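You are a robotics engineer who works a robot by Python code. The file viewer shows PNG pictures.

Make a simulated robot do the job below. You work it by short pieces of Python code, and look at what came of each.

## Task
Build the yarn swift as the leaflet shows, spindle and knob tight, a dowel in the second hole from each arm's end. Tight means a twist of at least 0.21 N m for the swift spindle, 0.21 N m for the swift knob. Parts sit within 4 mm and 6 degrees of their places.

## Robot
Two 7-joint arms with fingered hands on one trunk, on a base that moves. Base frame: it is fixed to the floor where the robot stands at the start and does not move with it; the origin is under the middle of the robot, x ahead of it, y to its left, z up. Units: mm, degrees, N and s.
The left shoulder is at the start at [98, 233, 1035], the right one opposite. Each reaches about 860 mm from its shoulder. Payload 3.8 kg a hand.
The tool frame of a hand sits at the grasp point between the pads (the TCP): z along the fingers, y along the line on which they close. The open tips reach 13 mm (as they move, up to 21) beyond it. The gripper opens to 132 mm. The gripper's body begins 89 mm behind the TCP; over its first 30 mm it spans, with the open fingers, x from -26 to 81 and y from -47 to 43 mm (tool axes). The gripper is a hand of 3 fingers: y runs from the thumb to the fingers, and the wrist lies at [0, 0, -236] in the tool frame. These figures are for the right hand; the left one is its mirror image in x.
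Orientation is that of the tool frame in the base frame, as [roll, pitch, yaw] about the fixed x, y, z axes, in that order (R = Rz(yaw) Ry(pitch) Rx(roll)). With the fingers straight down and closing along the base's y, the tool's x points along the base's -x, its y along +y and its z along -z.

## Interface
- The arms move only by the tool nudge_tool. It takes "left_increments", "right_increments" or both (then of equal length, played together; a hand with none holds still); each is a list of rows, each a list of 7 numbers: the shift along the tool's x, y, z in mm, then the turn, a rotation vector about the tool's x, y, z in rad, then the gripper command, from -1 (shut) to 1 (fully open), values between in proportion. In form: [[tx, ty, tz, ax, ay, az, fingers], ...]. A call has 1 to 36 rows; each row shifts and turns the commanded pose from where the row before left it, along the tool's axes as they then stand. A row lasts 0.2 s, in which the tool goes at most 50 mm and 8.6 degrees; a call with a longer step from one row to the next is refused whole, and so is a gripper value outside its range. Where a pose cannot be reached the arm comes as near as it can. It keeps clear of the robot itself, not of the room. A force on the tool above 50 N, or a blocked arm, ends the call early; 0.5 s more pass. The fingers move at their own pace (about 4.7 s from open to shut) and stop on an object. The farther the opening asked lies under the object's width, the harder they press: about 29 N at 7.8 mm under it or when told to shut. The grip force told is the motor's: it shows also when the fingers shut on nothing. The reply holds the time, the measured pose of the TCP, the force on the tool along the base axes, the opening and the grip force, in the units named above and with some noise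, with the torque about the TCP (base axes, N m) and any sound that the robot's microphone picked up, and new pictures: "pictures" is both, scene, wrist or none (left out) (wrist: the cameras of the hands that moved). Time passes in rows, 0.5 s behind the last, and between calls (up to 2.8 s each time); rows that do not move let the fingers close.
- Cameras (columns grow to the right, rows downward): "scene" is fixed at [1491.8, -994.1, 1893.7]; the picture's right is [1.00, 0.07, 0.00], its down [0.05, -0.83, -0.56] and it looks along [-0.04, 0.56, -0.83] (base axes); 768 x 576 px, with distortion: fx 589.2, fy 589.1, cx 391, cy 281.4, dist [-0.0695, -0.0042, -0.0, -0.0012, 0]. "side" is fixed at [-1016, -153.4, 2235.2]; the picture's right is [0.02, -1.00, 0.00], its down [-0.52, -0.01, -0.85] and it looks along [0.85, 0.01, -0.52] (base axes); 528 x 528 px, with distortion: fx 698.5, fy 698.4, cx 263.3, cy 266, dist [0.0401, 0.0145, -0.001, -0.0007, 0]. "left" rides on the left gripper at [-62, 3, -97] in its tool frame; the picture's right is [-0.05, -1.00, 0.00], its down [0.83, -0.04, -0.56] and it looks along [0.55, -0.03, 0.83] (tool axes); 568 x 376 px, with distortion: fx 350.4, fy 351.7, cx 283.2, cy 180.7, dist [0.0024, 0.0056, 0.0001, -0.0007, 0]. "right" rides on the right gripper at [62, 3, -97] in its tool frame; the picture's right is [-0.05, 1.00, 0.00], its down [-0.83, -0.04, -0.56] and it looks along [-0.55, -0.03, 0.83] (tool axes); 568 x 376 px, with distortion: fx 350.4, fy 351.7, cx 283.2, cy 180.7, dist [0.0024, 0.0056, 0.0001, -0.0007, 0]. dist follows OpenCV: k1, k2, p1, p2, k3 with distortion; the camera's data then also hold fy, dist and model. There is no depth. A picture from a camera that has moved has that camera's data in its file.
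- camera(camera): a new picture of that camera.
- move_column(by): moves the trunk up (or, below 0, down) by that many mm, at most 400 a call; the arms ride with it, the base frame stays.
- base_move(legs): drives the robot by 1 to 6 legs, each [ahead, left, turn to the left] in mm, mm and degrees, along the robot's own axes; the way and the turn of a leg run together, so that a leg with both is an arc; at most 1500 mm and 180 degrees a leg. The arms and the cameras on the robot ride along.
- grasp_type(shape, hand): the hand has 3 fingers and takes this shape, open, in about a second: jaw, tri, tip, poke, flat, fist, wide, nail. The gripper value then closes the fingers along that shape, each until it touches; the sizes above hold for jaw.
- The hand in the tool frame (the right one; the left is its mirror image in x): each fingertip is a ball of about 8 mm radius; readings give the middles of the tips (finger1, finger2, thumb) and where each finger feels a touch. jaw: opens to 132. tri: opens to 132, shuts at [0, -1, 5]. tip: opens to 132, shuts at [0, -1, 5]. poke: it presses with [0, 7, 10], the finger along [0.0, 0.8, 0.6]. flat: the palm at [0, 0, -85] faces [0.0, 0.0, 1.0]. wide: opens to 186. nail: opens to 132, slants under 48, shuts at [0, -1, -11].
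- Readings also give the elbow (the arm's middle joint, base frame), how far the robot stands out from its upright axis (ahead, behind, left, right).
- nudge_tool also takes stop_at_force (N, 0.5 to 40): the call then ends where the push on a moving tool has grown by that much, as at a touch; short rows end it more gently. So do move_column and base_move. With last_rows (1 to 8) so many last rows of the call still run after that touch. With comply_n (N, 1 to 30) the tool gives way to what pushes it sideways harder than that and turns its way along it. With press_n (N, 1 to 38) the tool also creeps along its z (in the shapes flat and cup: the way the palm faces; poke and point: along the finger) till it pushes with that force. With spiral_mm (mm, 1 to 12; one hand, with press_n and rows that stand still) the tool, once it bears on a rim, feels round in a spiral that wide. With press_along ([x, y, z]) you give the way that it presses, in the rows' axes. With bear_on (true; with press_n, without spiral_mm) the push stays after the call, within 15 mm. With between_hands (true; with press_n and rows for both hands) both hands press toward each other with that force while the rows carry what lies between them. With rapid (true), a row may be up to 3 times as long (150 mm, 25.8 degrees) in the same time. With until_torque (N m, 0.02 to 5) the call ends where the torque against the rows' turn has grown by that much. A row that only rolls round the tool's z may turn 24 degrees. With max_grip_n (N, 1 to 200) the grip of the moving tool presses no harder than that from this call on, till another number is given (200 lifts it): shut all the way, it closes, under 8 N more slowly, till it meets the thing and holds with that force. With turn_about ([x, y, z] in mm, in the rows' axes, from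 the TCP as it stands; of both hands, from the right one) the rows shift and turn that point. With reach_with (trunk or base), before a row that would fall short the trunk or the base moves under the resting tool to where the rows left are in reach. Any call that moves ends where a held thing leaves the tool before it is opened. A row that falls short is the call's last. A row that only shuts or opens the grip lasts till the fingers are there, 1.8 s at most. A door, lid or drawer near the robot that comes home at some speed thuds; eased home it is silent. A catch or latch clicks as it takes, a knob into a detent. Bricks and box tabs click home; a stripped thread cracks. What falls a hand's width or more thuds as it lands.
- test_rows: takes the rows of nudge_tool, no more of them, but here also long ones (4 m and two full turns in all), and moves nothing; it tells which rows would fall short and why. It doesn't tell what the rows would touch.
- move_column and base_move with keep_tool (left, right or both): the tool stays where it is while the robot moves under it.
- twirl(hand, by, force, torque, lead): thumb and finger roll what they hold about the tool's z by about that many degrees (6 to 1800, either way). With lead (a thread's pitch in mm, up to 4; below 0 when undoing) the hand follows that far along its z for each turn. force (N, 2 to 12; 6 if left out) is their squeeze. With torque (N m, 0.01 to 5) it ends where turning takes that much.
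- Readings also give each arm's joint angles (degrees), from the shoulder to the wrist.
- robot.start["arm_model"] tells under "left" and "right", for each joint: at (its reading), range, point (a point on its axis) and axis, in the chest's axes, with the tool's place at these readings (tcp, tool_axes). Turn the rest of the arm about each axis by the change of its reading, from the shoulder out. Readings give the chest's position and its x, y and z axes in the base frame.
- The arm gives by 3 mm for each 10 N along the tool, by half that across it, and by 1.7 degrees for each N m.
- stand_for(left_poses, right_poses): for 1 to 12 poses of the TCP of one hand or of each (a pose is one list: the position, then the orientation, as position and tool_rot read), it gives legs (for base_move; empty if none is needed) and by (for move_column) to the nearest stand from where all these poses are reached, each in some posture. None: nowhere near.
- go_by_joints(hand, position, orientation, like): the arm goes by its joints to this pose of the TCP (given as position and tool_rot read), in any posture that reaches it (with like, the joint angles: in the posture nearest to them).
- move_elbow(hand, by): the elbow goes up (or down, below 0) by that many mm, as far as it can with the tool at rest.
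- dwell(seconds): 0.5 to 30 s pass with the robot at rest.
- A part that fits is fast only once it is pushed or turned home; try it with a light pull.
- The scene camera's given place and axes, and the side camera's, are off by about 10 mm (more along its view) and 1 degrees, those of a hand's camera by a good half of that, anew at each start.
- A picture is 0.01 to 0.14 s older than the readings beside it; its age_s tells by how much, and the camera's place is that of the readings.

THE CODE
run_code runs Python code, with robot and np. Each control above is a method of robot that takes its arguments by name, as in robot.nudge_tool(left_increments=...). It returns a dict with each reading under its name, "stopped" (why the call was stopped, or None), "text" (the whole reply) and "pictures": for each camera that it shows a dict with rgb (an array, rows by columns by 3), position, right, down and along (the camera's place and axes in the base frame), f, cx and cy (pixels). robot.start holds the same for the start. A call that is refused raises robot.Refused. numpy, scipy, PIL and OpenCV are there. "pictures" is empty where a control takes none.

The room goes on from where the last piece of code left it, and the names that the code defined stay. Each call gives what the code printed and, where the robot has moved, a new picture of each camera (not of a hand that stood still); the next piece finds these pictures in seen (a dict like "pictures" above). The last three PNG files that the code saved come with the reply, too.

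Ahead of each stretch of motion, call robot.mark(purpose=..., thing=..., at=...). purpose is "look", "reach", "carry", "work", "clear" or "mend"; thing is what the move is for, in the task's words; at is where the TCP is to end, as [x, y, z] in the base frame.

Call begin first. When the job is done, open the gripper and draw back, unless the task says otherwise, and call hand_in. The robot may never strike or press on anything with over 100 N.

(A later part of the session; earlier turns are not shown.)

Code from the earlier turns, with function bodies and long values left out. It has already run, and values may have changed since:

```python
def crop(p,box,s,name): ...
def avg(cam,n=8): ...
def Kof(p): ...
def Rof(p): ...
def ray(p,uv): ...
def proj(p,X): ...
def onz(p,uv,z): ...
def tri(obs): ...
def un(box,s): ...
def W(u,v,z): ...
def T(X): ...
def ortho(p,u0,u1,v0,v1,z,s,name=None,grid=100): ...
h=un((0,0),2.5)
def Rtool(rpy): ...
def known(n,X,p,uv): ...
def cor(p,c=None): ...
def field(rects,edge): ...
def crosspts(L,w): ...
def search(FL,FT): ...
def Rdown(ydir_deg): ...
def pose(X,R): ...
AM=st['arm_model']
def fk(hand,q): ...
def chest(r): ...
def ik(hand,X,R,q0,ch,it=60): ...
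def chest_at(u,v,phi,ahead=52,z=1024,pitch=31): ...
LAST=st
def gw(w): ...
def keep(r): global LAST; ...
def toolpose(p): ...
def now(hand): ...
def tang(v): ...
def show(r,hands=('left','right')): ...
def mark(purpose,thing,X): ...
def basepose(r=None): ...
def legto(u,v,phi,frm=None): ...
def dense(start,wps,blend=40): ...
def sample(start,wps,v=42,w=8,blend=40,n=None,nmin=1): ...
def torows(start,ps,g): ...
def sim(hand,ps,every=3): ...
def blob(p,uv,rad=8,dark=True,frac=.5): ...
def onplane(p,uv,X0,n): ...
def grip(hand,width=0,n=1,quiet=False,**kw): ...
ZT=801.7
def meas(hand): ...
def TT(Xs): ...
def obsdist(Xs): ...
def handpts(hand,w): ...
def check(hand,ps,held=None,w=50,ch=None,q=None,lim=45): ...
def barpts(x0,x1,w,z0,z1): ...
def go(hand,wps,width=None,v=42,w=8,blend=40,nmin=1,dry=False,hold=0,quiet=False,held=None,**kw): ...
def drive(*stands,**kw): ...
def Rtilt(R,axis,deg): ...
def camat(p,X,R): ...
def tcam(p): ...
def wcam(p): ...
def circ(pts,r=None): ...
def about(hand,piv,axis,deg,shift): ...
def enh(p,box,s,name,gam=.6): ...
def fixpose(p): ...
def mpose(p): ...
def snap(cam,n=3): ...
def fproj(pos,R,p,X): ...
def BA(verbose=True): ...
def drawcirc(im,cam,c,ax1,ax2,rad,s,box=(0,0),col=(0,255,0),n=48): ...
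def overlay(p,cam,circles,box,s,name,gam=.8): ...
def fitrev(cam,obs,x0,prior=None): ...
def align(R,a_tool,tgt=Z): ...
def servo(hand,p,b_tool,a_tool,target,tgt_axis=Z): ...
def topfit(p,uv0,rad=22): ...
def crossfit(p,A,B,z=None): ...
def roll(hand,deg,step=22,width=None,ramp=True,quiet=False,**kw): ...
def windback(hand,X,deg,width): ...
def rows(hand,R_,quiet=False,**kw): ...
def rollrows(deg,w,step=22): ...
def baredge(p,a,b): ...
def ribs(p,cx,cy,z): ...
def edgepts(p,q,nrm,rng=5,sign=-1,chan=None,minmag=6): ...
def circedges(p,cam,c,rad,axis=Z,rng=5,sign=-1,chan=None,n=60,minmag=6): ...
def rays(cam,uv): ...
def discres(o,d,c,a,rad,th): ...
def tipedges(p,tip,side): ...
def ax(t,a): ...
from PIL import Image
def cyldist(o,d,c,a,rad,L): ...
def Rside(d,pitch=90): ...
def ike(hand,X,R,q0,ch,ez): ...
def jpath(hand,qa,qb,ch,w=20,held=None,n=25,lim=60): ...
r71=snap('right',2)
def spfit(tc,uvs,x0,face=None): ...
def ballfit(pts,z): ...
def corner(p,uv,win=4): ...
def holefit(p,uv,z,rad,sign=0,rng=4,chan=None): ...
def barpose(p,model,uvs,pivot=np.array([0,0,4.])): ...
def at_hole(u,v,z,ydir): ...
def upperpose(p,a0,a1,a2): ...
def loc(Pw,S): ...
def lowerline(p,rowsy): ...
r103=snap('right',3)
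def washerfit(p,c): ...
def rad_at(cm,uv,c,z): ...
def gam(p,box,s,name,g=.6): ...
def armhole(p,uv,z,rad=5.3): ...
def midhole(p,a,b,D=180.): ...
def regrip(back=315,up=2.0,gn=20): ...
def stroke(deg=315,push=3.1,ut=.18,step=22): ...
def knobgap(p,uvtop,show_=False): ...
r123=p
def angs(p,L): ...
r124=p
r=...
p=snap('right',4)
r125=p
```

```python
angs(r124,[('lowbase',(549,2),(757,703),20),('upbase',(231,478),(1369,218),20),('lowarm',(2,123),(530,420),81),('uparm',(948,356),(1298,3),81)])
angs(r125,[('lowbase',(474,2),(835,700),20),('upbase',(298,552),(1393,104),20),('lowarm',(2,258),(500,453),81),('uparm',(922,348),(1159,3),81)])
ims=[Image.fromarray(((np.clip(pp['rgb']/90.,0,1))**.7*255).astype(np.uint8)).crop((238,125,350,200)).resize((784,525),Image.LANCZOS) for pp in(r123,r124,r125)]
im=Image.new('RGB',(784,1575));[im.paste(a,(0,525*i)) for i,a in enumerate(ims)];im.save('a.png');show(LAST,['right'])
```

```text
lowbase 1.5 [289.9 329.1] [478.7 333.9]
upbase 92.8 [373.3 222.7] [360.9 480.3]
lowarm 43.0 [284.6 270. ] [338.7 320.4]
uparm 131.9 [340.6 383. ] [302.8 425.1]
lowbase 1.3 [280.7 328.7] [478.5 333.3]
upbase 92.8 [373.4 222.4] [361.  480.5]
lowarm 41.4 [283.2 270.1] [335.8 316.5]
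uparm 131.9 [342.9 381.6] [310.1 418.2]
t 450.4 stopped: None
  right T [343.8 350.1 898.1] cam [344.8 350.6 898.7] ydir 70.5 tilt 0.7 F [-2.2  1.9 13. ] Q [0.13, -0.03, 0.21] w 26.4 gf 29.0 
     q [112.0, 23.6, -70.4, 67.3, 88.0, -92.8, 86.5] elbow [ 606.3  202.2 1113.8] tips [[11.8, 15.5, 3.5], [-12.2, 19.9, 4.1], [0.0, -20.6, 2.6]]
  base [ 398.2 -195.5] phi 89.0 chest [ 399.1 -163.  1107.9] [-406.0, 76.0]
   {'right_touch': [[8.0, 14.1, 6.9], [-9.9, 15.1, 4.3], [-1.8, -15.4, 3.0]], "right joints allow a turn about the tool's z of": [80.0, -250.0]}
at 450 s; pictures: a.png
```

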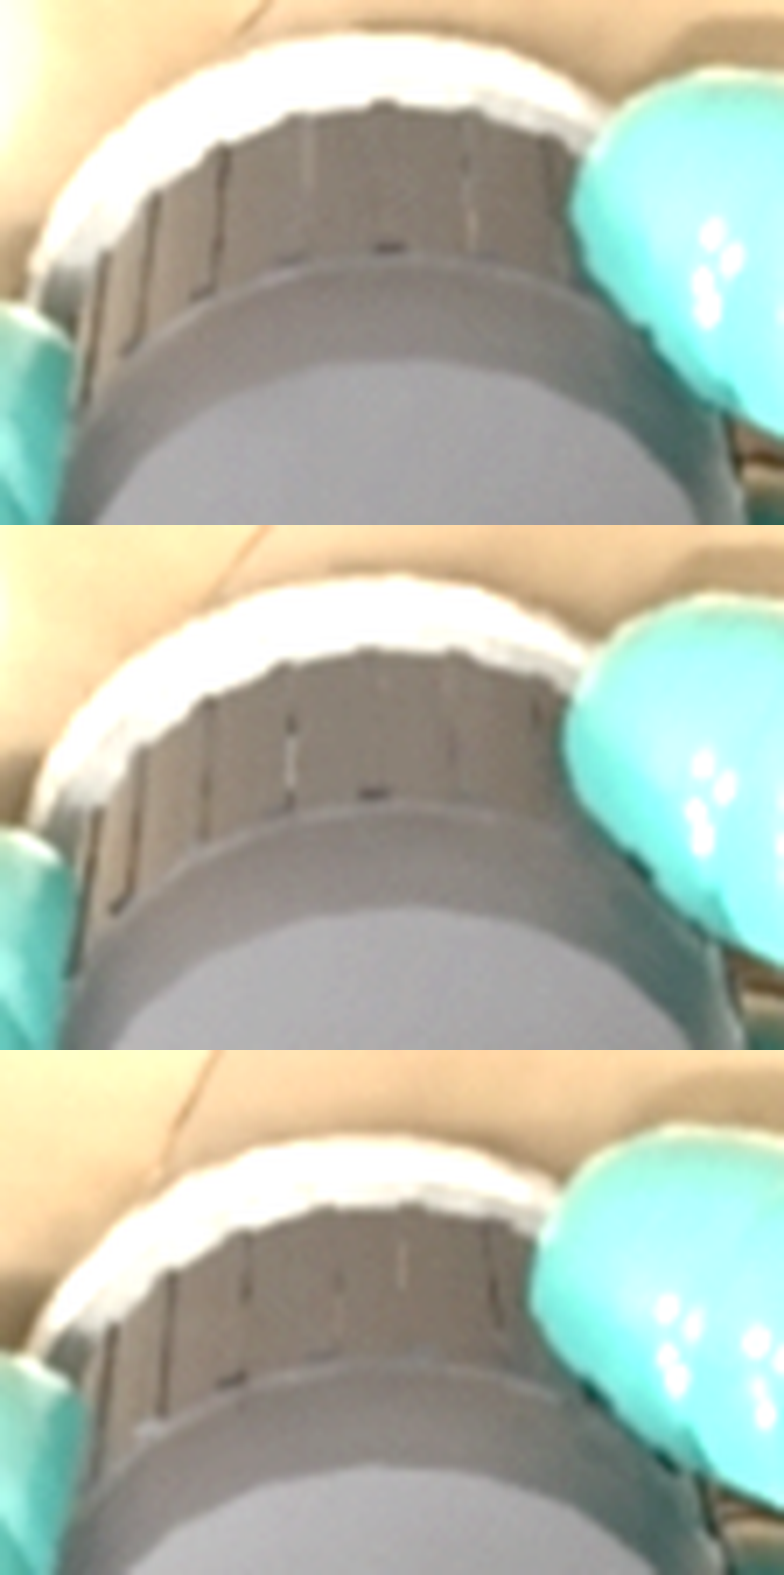

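```python
u_=un((238,125,350,200),7)
for pp,top,bumps,dy in((r123,(737,533),[(158,192),(224,146),(302,114),(386,100),(470,107),(550,135)],0),(r124,(737,541),[(143,746),(210,697),(287,663),(370,647),(455,651),(537,677)],525),(r125,(732,553),[(114,1325),(174,1270),(247,1230),(327,1206),(412,1203),(493,1222)],1050)):
    c=knobgap(pp,top);tc=tcam(pp);Xp,Rp=toolpose(pp)
    B=np.array([onz(tc,u_(a,b-dy),c[2]+20.5) for a,b in bumps]);cc,_=circ(B,16.4)
    print(cc,[round(tang(Rp@np.r_[b[:2]-cc,0])%360,1) for b in B])
```

```text
top [-2.2  1.2 -8.2] washer mid z [14.3] top above washer 21.25 30
[-1.7  1.4] [np.float64(219.4), np.float64(204.2), np.float64(189.0), np.float64(174.1), np.float64(159.4), np.float64(144.1)]
top [-2.6  1.2 -9.4] washer mid z [13.] top above washer 21.24 30
[-2.2  1.1] [np.float64(217.9), np.float64(202.3), np.float64(187.1), np.float64(172.3), np.float64(157.6), np.float64(142.3)]
top [ -3.9   0.7 -10.1] washer mid z [11.9] top above washer 20.74 30
[-3.6  0.5] [np.float64(213.4), np.float64(197.5), np.float64(182.1), np.float64(167.3), np.float64(152.6), np.float64(138.0)]
at 450 s; pictures: none, as the robot has not moved
```

```python
r=rows('right',[[0,0,-2.5,0,0,-1.5,0],[0,0,-2.5,0,0,-1.5,0]],quiet=True);print(r['right_wrist_force'],r['right_torque'])
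up=2.2+max(0,r['right_wrist_force'][2])*.4
r=rows('right',[[0,0,-up,0,0,0,39],[0,0,0,0,0,0,39],[-3.1,-.3,0,0,0,-6,39],[0,0,0,0,0,0,39],[0,0,0,0,0,0,0],[0,0,0,0,0,0,0]])
p=snap('right',4);r126=p;crop(p,(0,0,568,376),2.5,'a.png');knobgap(p,(735,515))
```

```text
[-1.0, 2.8, 3.9] [0.1, -0.09, 0.04]
t 453.7 stopped: None
  right T [347.1 348.7 897.8] cam [348.9 348.6 899.8] ydir 78.8 tilt 0.4 F [ 1.8 -1.6  0.2] Q [0.1, -0.02, 0.05] w 26.0 gf 29.1 
     q [111.8, 24.1, -70.1, 68.3, 88.0, -93.5, 78.5] elbow [ 607.9  204.2 1116.7] tips [[13.0, 21.0, 4.6], [-12.1, 18.5, 5.4], [-0.3, -20.3, 3.6]]
  base [ 398.2 -195.6] phi 89.0 chest [ 399.4 -162.5 1107.8] [-406.0, 76.0]
   {'left_mean force': [0.16, 0.01, 0.04], 'right_mean force': [0.33, -0.35, 0.01], 'right_touch': [[9.6, 16.1, 4.5], [-8.9, 15.6, 6.9], [0.5, -14.4, 3.3]], "right joints allow a turn about the tool's z of": [90.0, -250.0]}
top [ 0.8  1.8 -9.3] washer mid z [13.2] top above washer 21.28 30
at 454 s; pictures: scene, right, side, a.png
```

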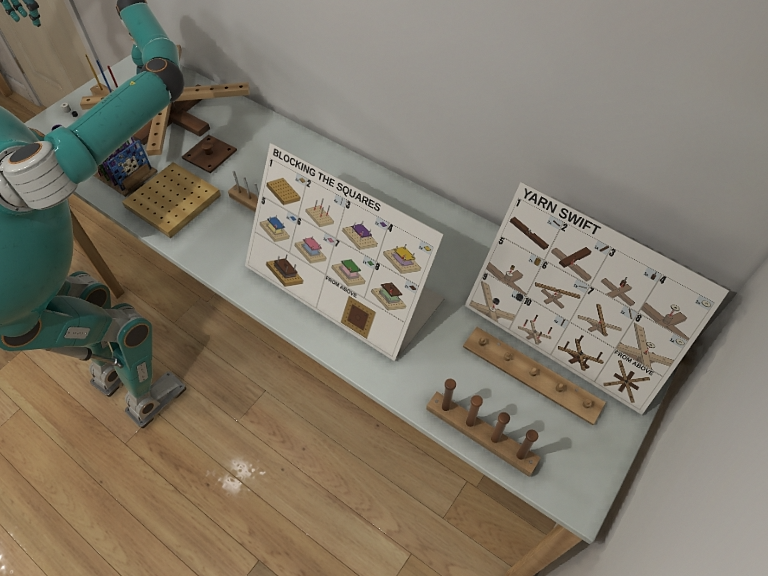

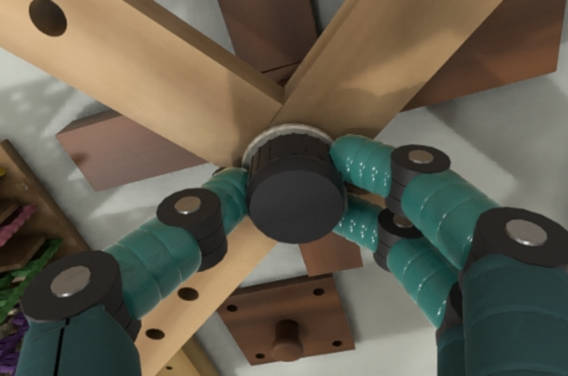

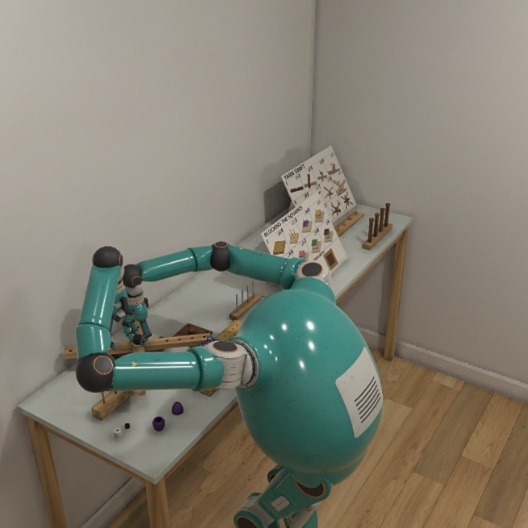

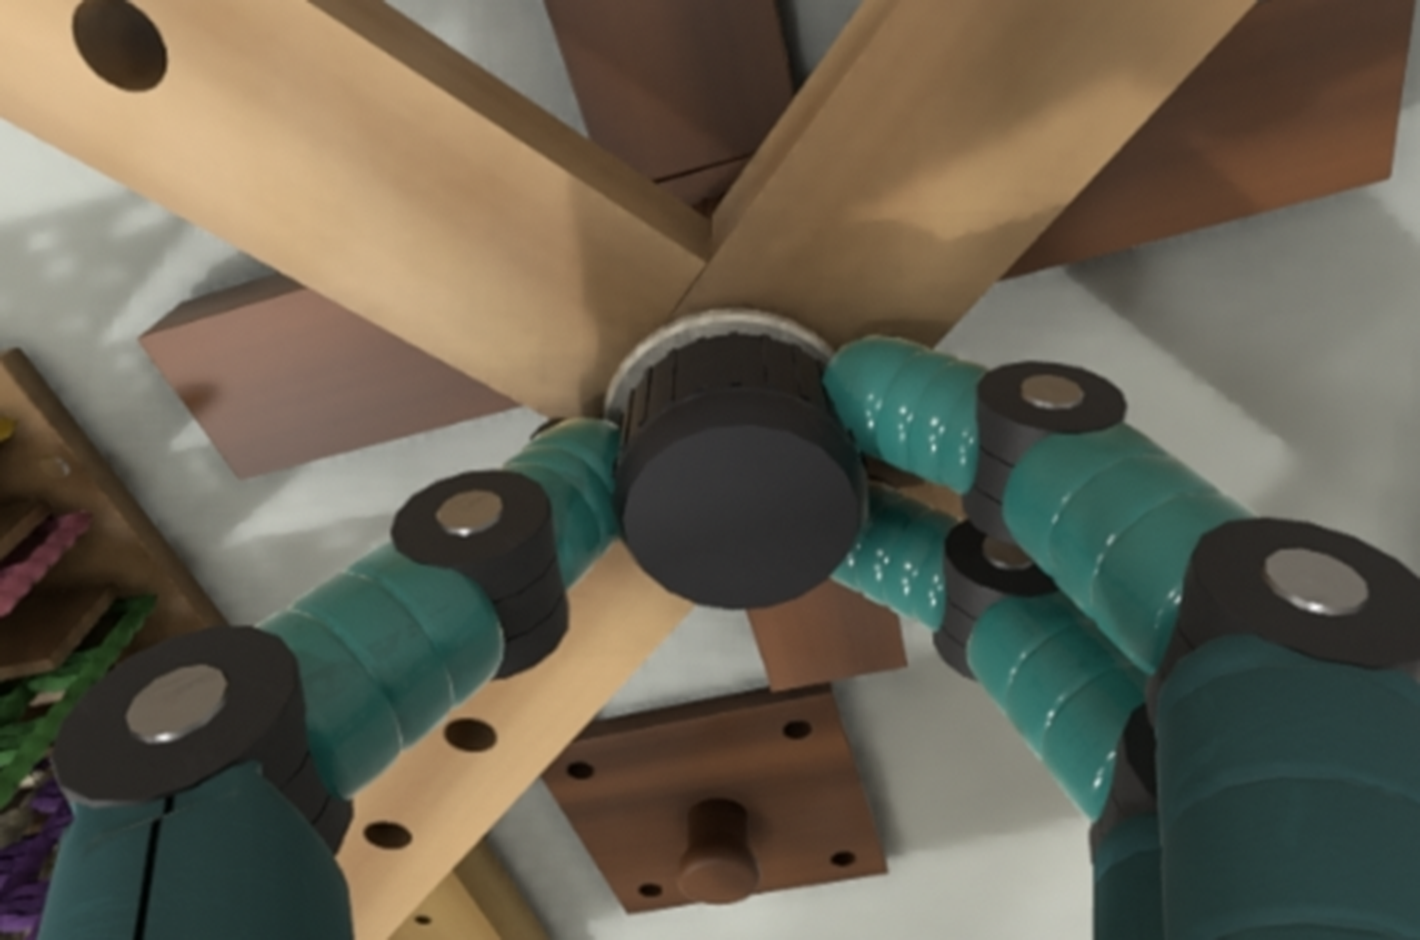

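```python
r=rows('right',[[0,0,0,0,0,0,36],[0.8,0.3,-3.6,0,0,0,36],[0,0,0,0,0,0,36],[0,0,0,0,0,0,0],[0,0,0,0,0,0,0]])
p=snap('right',4);r127=p;c=knobgap(p,(738,510))
if c[2]>-7:
    r=rows('right',[[0,0,2.5,0,0,0,0]]*2+[[0,0,0,0,0,2.0,0]]*8+[[0,0,0,0,0,0,0]]*2,turn_about=[float(c[0]+.4),float(c[1]),0.],until_torque=.33)
p=snap('right',4);r128=p;crop(p,(0,0,568,376),2.5,'a.png')
```

```text
t 456.5 stopped: None
  right T [348.1 347.7 901.5] cam [349.5 347.2 901.7] ydir 78.8 tilt 0.3 F [ 0.1 -0.8  0.3] Q [0.02, 0.02, 0.06] w 25.7 gf 29.0 
     q [112.0, 24.2, -70.0, 68.1, 88.2, -93.8, 78.4] elbow [ 611.7  203.6 1118.7] tips [[12.3, 19.4, 4.7], [-12.1, 18.5, 5.4], [-0.3, -20.3, 3.6]]
  base [ 398.2 -195.5] phi 89.0 chest [ 399.4 -162.4 1107.8] [-406.0, 76.0]
   {'left_mean force': [-0.01, 0.16, -0.27], 'right_mean force': [0.37, -0.04, 0.48], 'right_touch': [[8.8, 15.3, 5.1], [-8.7, 13.8, 4.9], [1.3, -14.6, 2.6]], "right joints allow a turn about the tool's z of": [90.0, -250.0]}
top [ 0.5  1.5 -6.6] washer mid z [15.9] top above washer 21.27 30
t 459.8 stopped: None
  right T [346.9 347.9 900.3] cam [347.5 347.5 901.3] ydir 63.4 tilt 0.3 F [ 0.9 -1.7  6. ] Q [0.09, -0.03, 0.26] w 25.7 gf 29.2 
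     q [111.5, 23.9, -69.2, 68.0, 87.5, -94.0, 93.6] elbow [ 610.3  203.6 1116.9] tips [[12.3, 19.4, 4.7], [-12.1, 18.5, 5.4], [-0.3, -20.3, 3.6]]
  base [ 398.2 -195.6] phi 89.0 chest [ 399.5 -163.  1107.9] [-406.0, 76.0]
   {'left_mean force': [0.3, -0.33, -0.68], 'right_mean force': [0.31, -2.11, 5.3], 'right_touch': [[10.3, 16.0, 4.8], [-10.8, 14.1, 4.9], [0.3, -15.2, 2.7]], "right joints allow a turn about the tool's z of": [80.0, -260.0]}
at 460 s; pictures: scene, right, side, a.png
```

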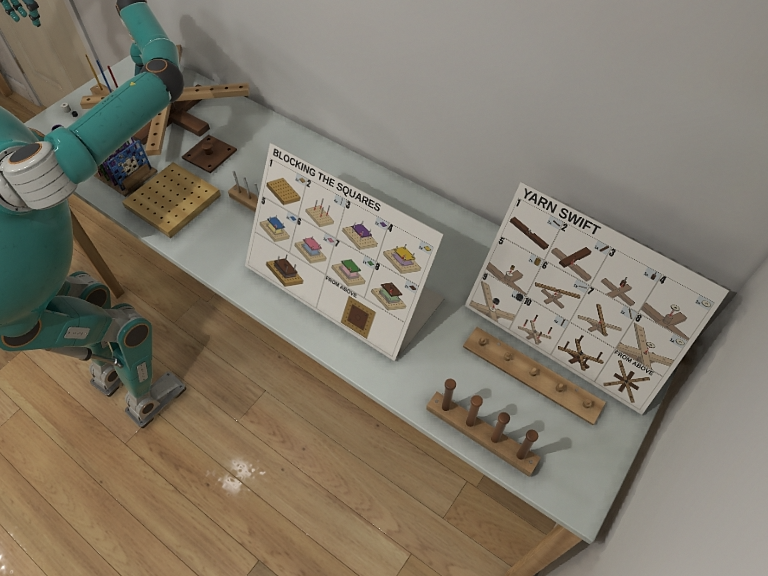

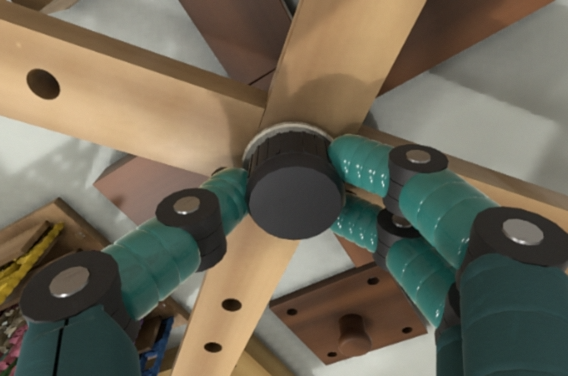

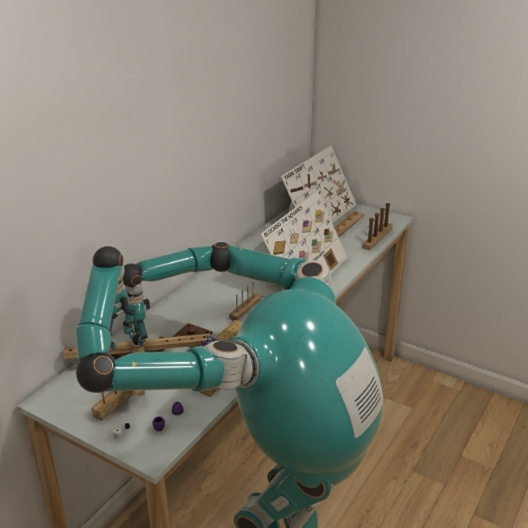

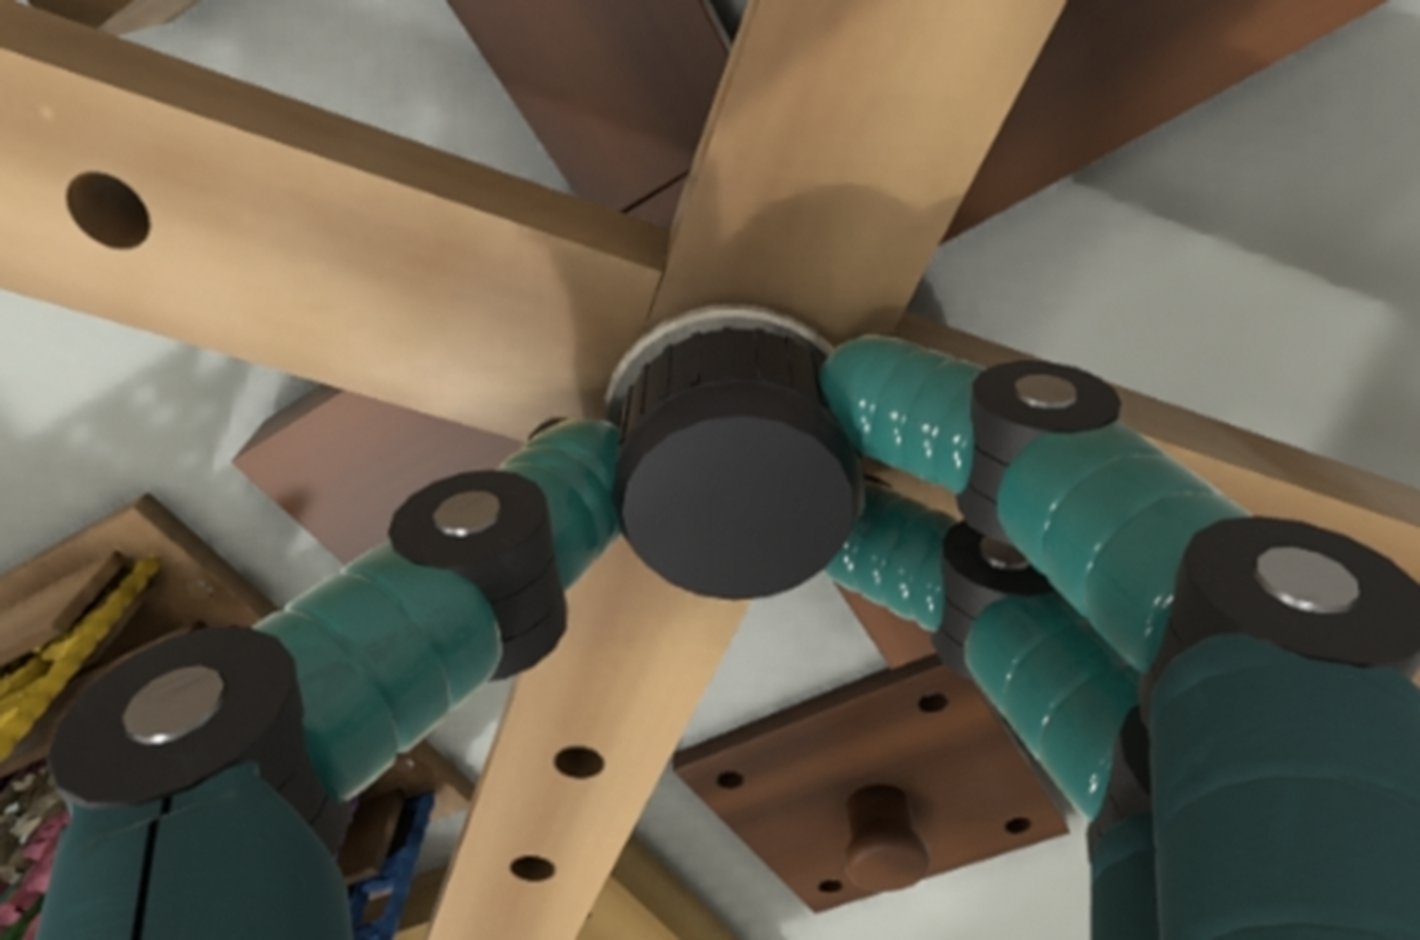

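```python
angs(p,[('upbase',(945,243),(1385,2),20),('lowarm',(2,289),(525,440),81)])
r=rows('right',[[0,0,1.2,0,0,1,0]]*2+[[0,0,0,0,0,2.0,0]]*9+[[0,0,0,0,0,0,0]]*2,turn_about=[1.,1.5,0.],until_torque=.13)
print([l for l in r['text'].split('\n') if 'sound' in l or 'heard' in l])
p=snap('right',4);r129=p;crop(p,(0,0,568,376),2.5,'a.png')
```

```text
upbase 92.6 [365.1 391. ] [361.2 475.5]
lowarm 41.4 [279.5 268.7] [335.7 318.3]
t 463.7 stopped: None
  right T [346.1 348.2 899. ] cam [347.5 348.8 901.4] ydir 43.6 tilt 0.3 F [ 2.1 -1.5  9.2] Q [0.08, -0.03, 0.41] w 25.8 gf 28.4 
     q [111.8, 23.6, -69.7, 67.5, 87.8, -94.0, 113.2] elbow [ 607.3  202.3 1117.6] tips [[12.3, 19.4, 4.7], [-12.1, 18.5, 5.4], [-0.3, -20.3, 3.6]]
  base [ 398.2 -195.5] phi 89.0 chest [ 399.6 -163.3 1108.2] [-406.0, 76.0]
   {'left_mean force': [0.07, 0.03, 0.04], 'right_mean force': [0.84, -3.29, 8.94], 'right_touch': [[10.0, 15.0, 5.0], [-9.0, 15.5, 5.3], [2.1, -15.4, 2.6]], "right joints allow a turn about the tool's z of": [60.0, -280.0]}
[]
at 464 s; pictures: scene, right, side, a.png
```

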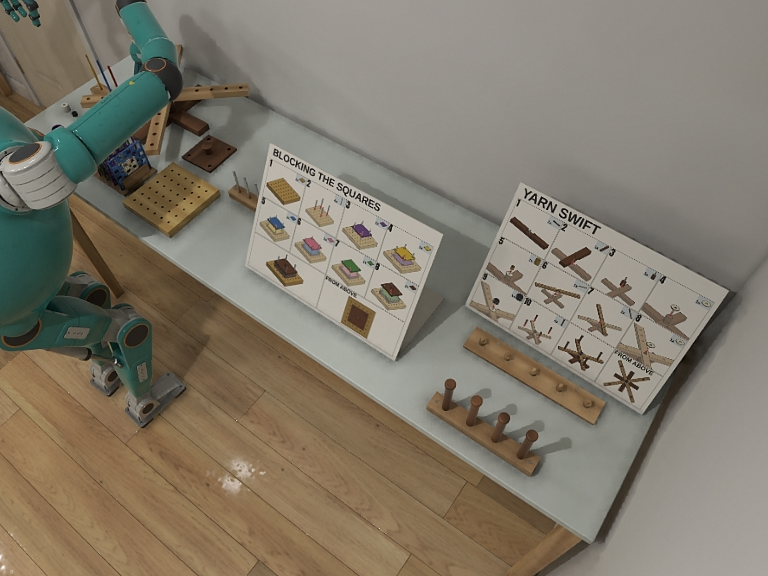

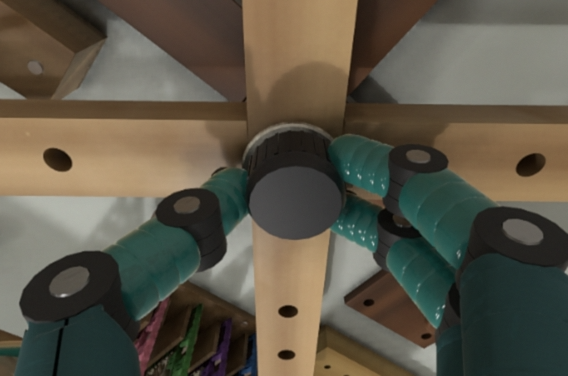

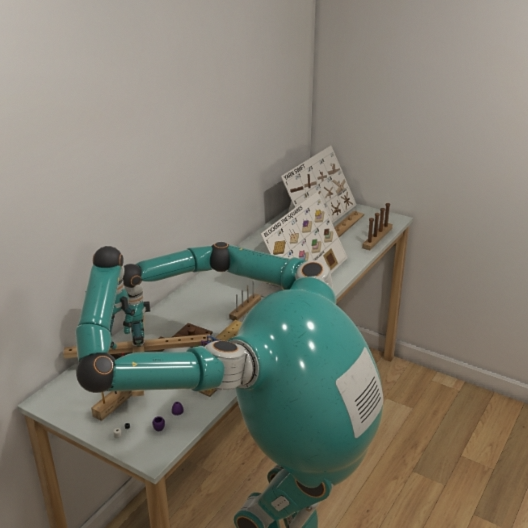

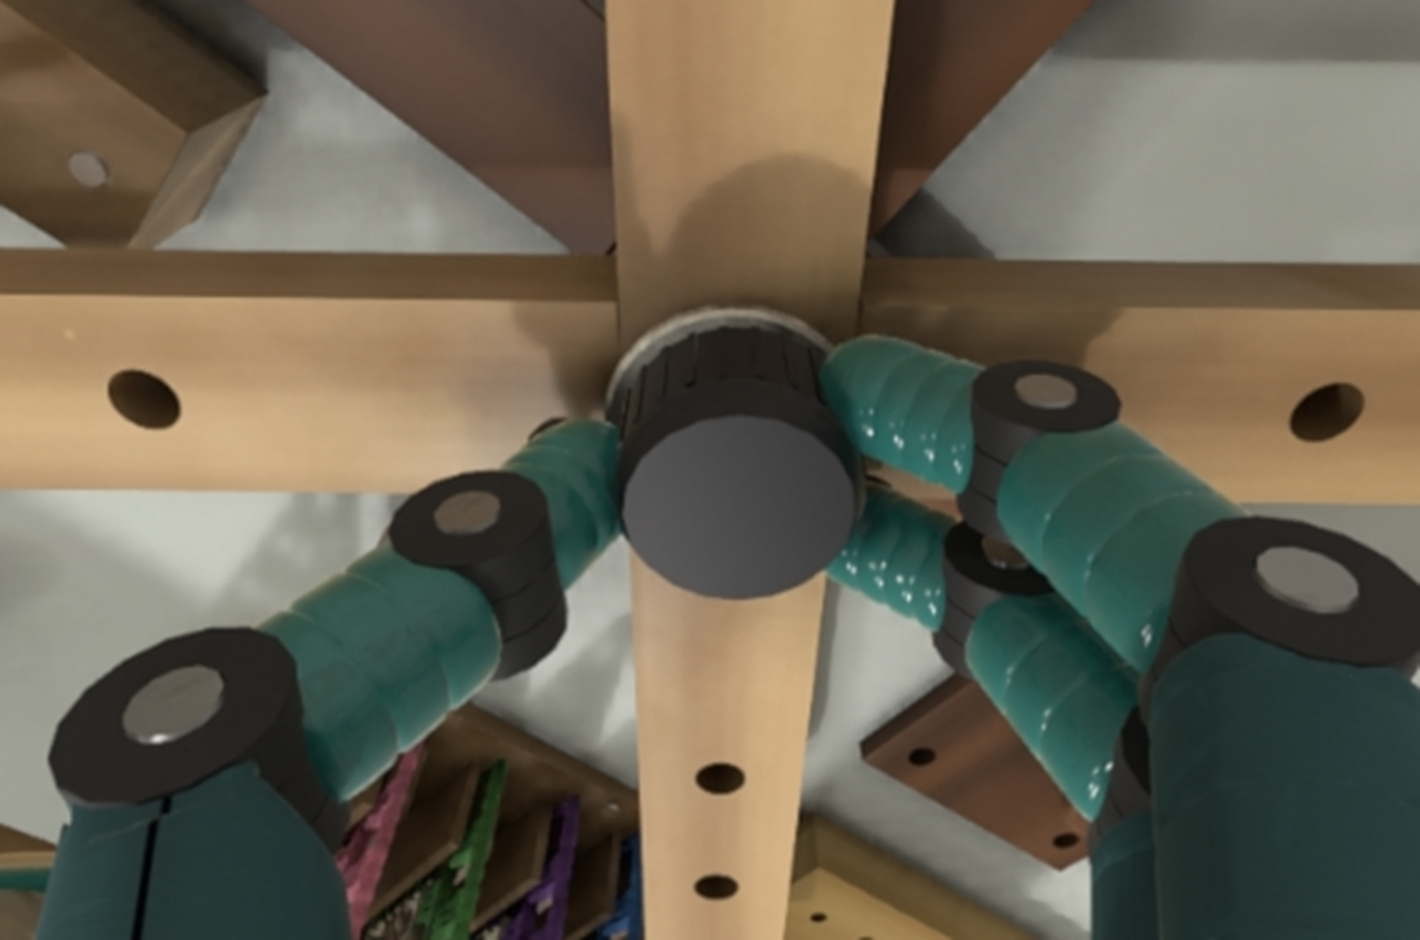

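```python
mark('clear','swift knob',W(690,115,1020))
r=rows('right',[[0,0,-3.5,0,0,-2,0],[0,0,-4,0,0,-1,40],[0,0,0,0,0,0,40],[0,0,-8,0,0,0,40],[0,0,-18,0,0,0,40],[0,0,-25,0,0,-5,40],[0,0,-25,0,0,-8,40],[0,0,-15,0,0,-8,40]])
p=snap('right',4);r130=p;crop(p,(0,0,568,376),2.5,'a.png')
print(AM['left']['range']);cp,cR=chest(LAST);print(np.degrees(np.arcsin(-cR[2,0])))
for stand in((1180,-220,75),(1190,-240,65)):
    ch=chest_at(*stand,ahead=33,z=1107,pitch=23.1);print(stand)
    X0=ch[0]+ch[1]@fk('left',LAST['left_joint angles'])[0];R0=ch[1]@fk('left',LAST['left_joint angles'])[1];print(T(X0))
    for yd in(90,270):
        for u0 in(1455,1510):
            ps=sample((X0,R0),[(W(1250,90,1110),Rdown((yd+170)/2)),(W(u0,53,1010),Rdown(yd)),(W(u0,53,880),Rdown(yd))],15,3,50);print(yd,u0,end=' ');check('left',ps,w=30,ch=ch)
crop(r103,(60,0,260,220),5,'b.png')
```

```text
t 465.8 stopped: None
  right T [346.  347.2 993.6] cam [346.6 348.9 993.5] ydir 66.7 tilt 0.1 F [-0.1  0.   0.4] Q [0.0, 0.01, 0.03] w 40.4 gf 0.0 
     q [120.2, 24.5, -65.8, 63.5, 93.1, -101.6, 88.7] elbow [ 600.9  198.6 1170. ] tips [[11.3, 28.3, 4.6], [-12.3, 28.1, 4.7], [0.0, -29.3, 3.8]]
  base [ 398.2 -195.6] phi 89.0 chest [ 400.2 -160.9 1106.3] [-406.0, 76.0]
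   {"right joints allow a turn about the tool's z of": [80.0, -260.0]}
[[-66.0, 170.0], [-23.0, 147.0], [-147.0, 147.0], [2.0, 144.0], [-164.0, 164.0], [-115.0, 115.0], [-172.0, 172.0]]
23.103917070609196
(1180, -220, 75)
[1002.7  224.3 1116.5]
90 1455 ikerr 0.3 q [117.   6. -74.  84. -90.  90. -62.] elbow [1178.9  168.  1116.5] [((2, 43), ('hand', 'dowels')), ((25, 43), ('arm', 'leafB')), ((31, 1), ('hand', 'leafB')), ((43, 43), ('hand', 'dowrack'))]
90 1510 ikerr 0.3 q [121.  -4. -74.  66. -89.  89. -70.] elbow [1220.4  127.6 1121.2] [((2, 42), ('hand', 'dowels')), ((31, 1), ('hand', 'leafB')), ((43, 46), ('hand', 'dowrack'))]
270 1455 ikerr 0.3 q [134.   8. -92.  85. -71.  71. 115.] elbow [1185.2  149.2 1202.2] [((2, 45), ('hand', 'dowels')), ((31, 1), ('hand', 'leafB')), ((44, 45), ('hand', 'dowrack'))]
270 1510 ikerr 0.3 q [134.  -2. -91.  66. -68.  75. 107.] elbow [1224.8  113.1 1183.1] [((2, 43), ('hand', 'dowels')), ((31, 1), ('hand', 'leafB')), ((44, 47), ('hand', 'dowrack'))]
(1190, -240, 65)
[1092.5  228.4 1116.5]
90 1455 ikerr 0.3 q [111.  19. -72.  96. -92.  92. -55.] elbow [1193.7  198.  1105.4] [((-5, 38), ('arm', 'leafB')), ((2, 38), ('hand', 'dowels')), ((31, 1), ('hand', 'leafB')), ((43, 38), ('hand', 'dowrack'))]
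90 1510 ikerr 0.3 q [115.  11. -73.  80. -91.  91. -62.] elbow [1233.3  166.3 1111.8] [((2, 38), ('hand', 'dowels')), ((24, 42), ('arm', 'leafB')), ((31, 2), ('hand', 'leafB')), ((43, 42), ('hand', 'dowrack'))]
270 1455 ikerr 0.3 q [128.  22. -91.  96. -76.  73. 123.] elbow [1198.2  183.8 1196.1] [((2, 47), ('hand', 'dowels')), ((31, 2), ('hand', 'leafB')), ((44, 47), ('hand', 'dowrack'))]
270 1510 ikerr 0.3 q [129.  13. -91.  80. -74.  75. 116.] elbow [1236.9  154.  1184.3] [((2, 44), ('hand', 'dowels')), ((31, 2), ('hand', 'leafB')), ((44, 48), ('hand', 'dowrack'))]
at 466 s; pictures: scene, right, side, a.png, b.png
```

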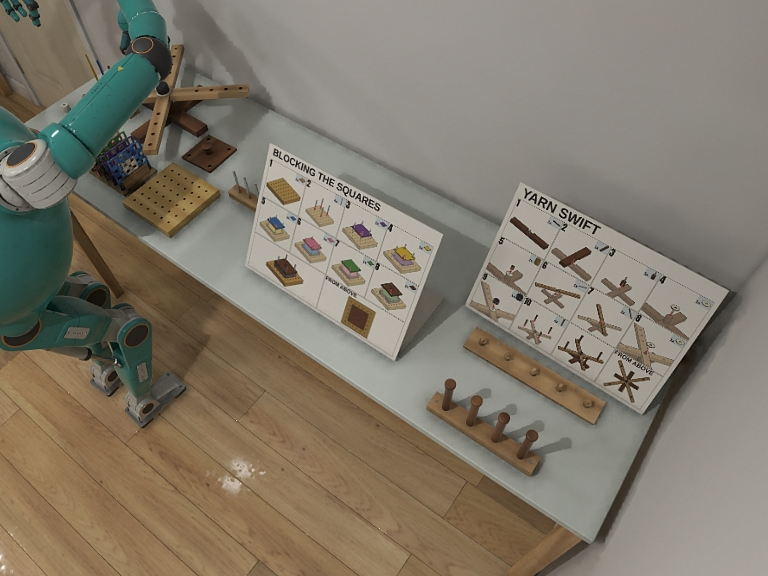

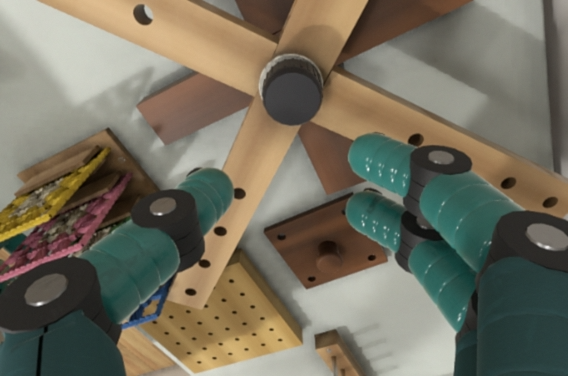

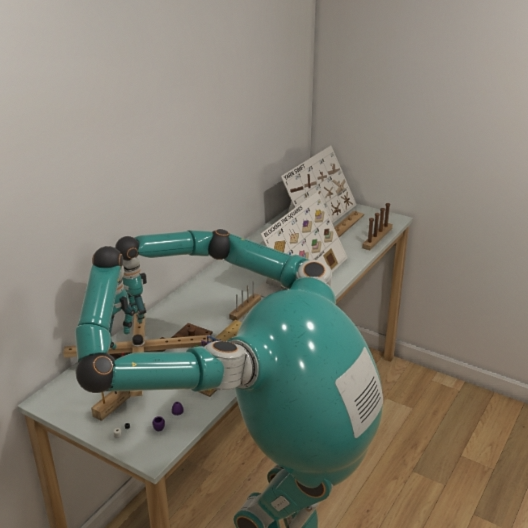

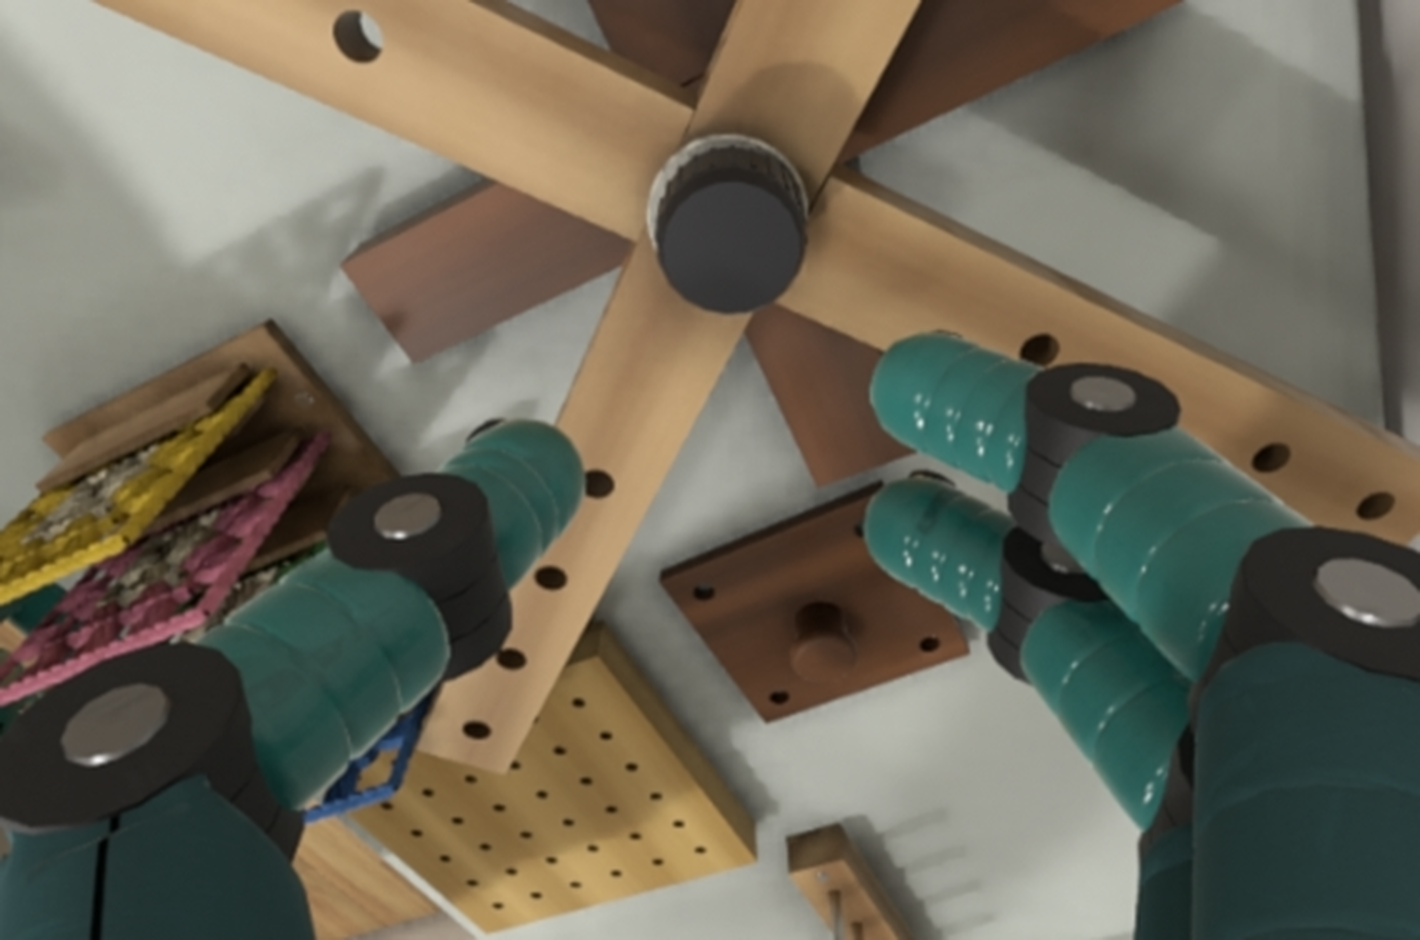

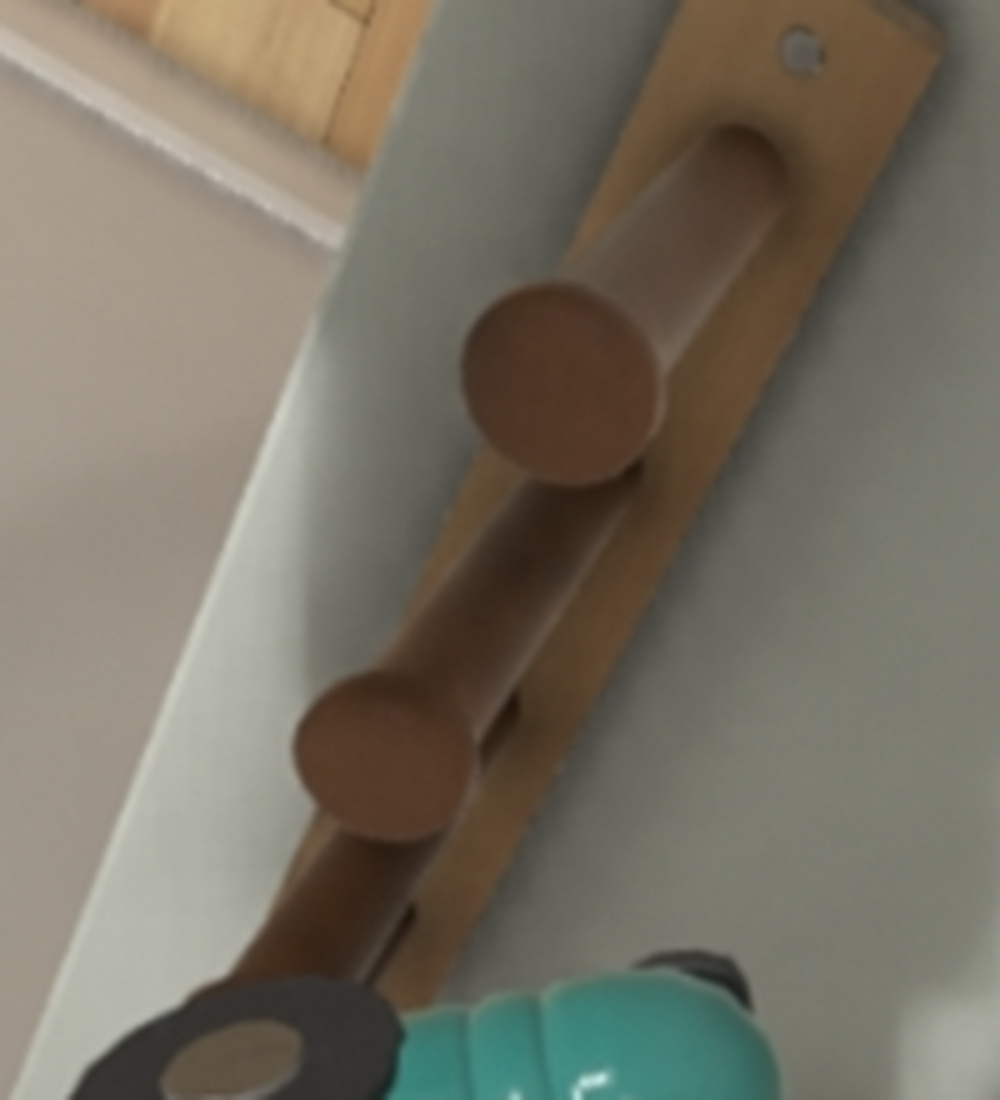

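```python
ps_=snap('scene',5); pr_=snap('right',3); psd=snap('side',5)
crop(ps_,(0,0,768,576),1.6,'s1.png')
crop(pr_,(0,0,568,376),2.0,'r1.png')
print([proj(cor(ps_),W(u,53,ZT+128)) for u in (1455,1510,1565,1620)])
import os
print(sorted(os.listdir('.'))[:300])
```

```text
[array([[450.5, 384.3]]), array([[477.1, 401. ]]), array([[504.5, 418.2]]), array([[532.8, 435.9]])]
['.link', '.mark', '.new', '.shown', 'a.png', 'b.png', 'c.png', 'now.json', 'pics', 'printed.txt', 'r1.png', 'r61.png', 's1.png']
at 466 s; pictures: s1.png, r1.png
```

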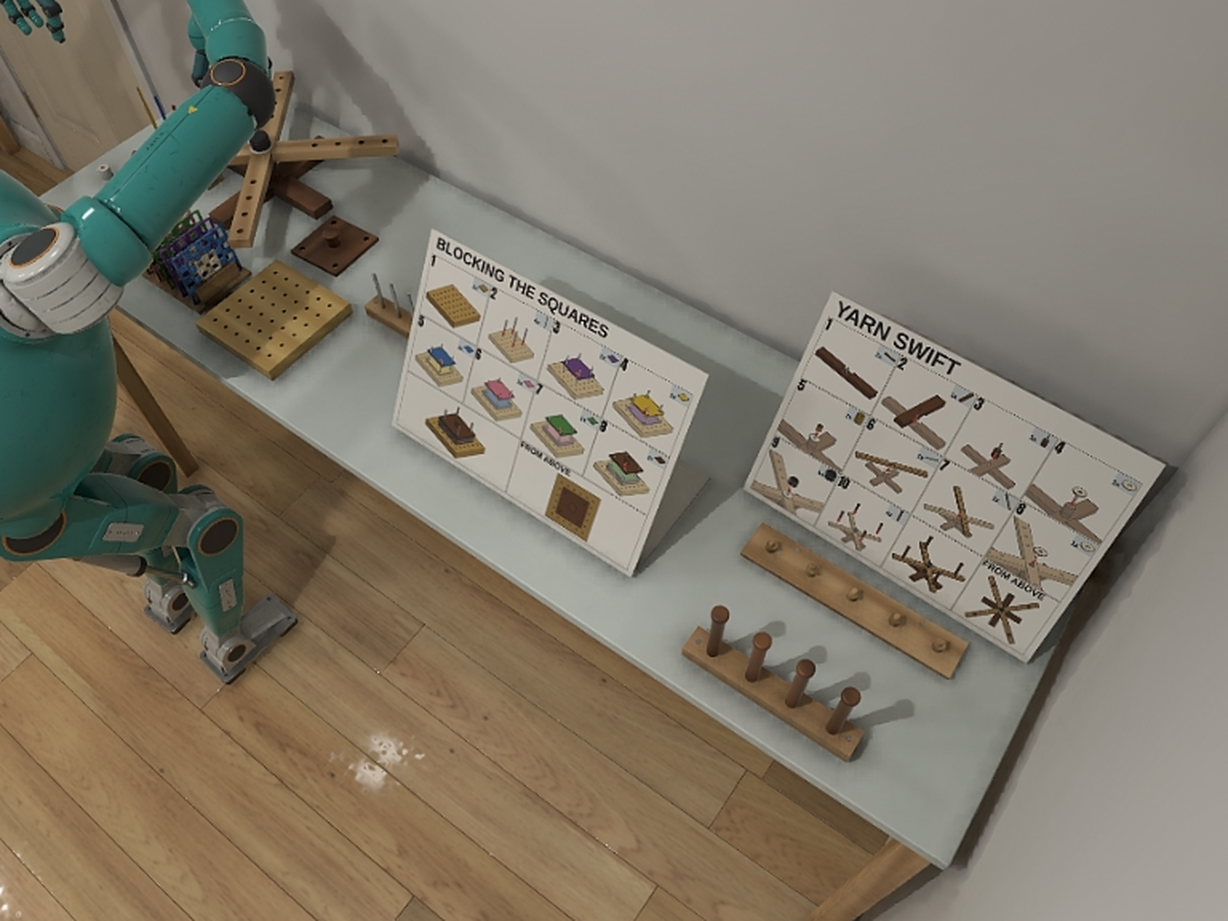

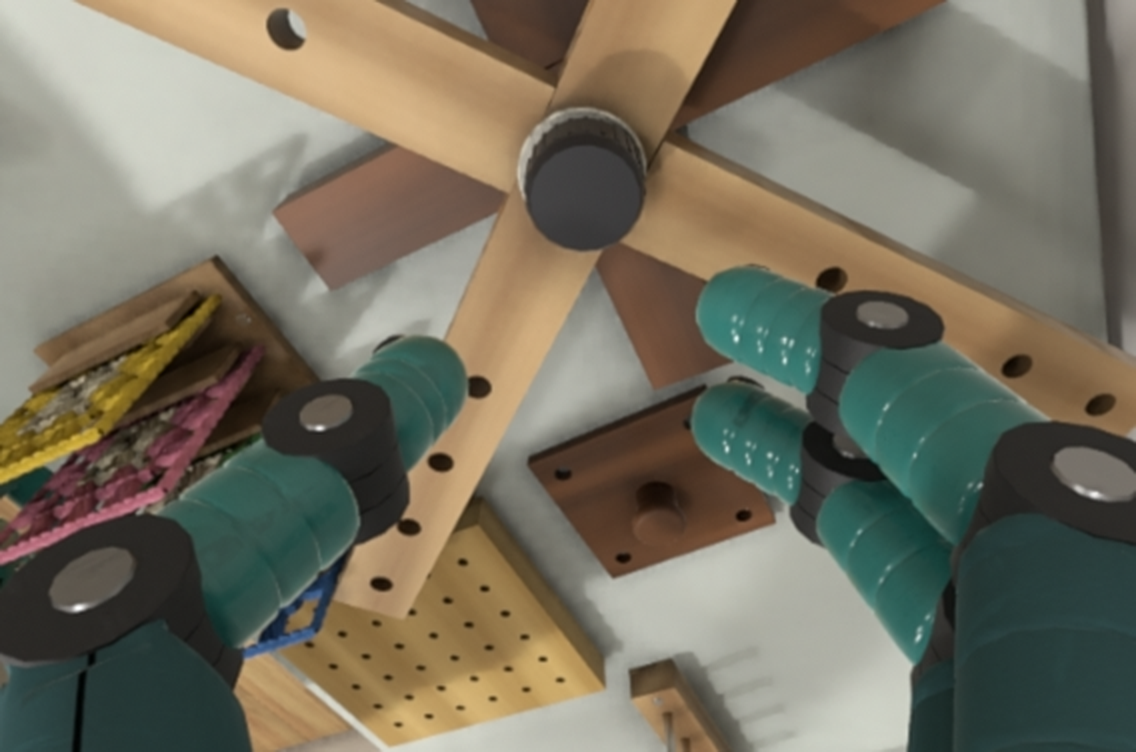

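```python
crop(r71,(0,0,568,376),2.0,'a.png');crop(r103,(0,0,568,376),2.0,'b.png');crop(ps_,(410,290,670,490),5,'c.png')
print(robot.start['arm_model']['left'])
```

```text
{'at': [135.08, 75.91, -61.96, 100.06, -63.11, 115.16, -26.94], 'range': [[-66.0, 170.0], [-23.0, 147.0], [-147.0, 147.0], [2.0, 144.0], [-164.0, 164.0], [-115.0, 115.0], [-172.0, 172.0]], 'point': [[20.0, 173.9, 0.0], [34.4, 232.6, 33.3], [69.9, 301.1, 91.7], [158.5, 440.3, 248.4], [182.8, 380.5, 324.4], [209.7, 217.3, 441.0], [238.0, 217.3, 393.8]], 'axis': [[0.0, -0.9553, -0.2955], [-0.7081, -0.2087, 0.6745], [-0.3665, -0.7079, -0.6038], [0.9087, -0.1331, -0.3956], [-0.1326, 0.8067, -0.576], [0.764, 0.4534, 0.4591], [-0.5151, 0.0002, 0.8571]], 'slides': [False, False, False, False, False, False, False], 'tcp': [331.4, 217.2, 238.4], 'tool_axes': [[-0.8571, -0.0004, -0.5151], [-0.0002, 1.0, -0.0004], [0.5151, -0.0002, -0.8571]]}
at 466 s; pictures: a.png, b.png, c.png
```

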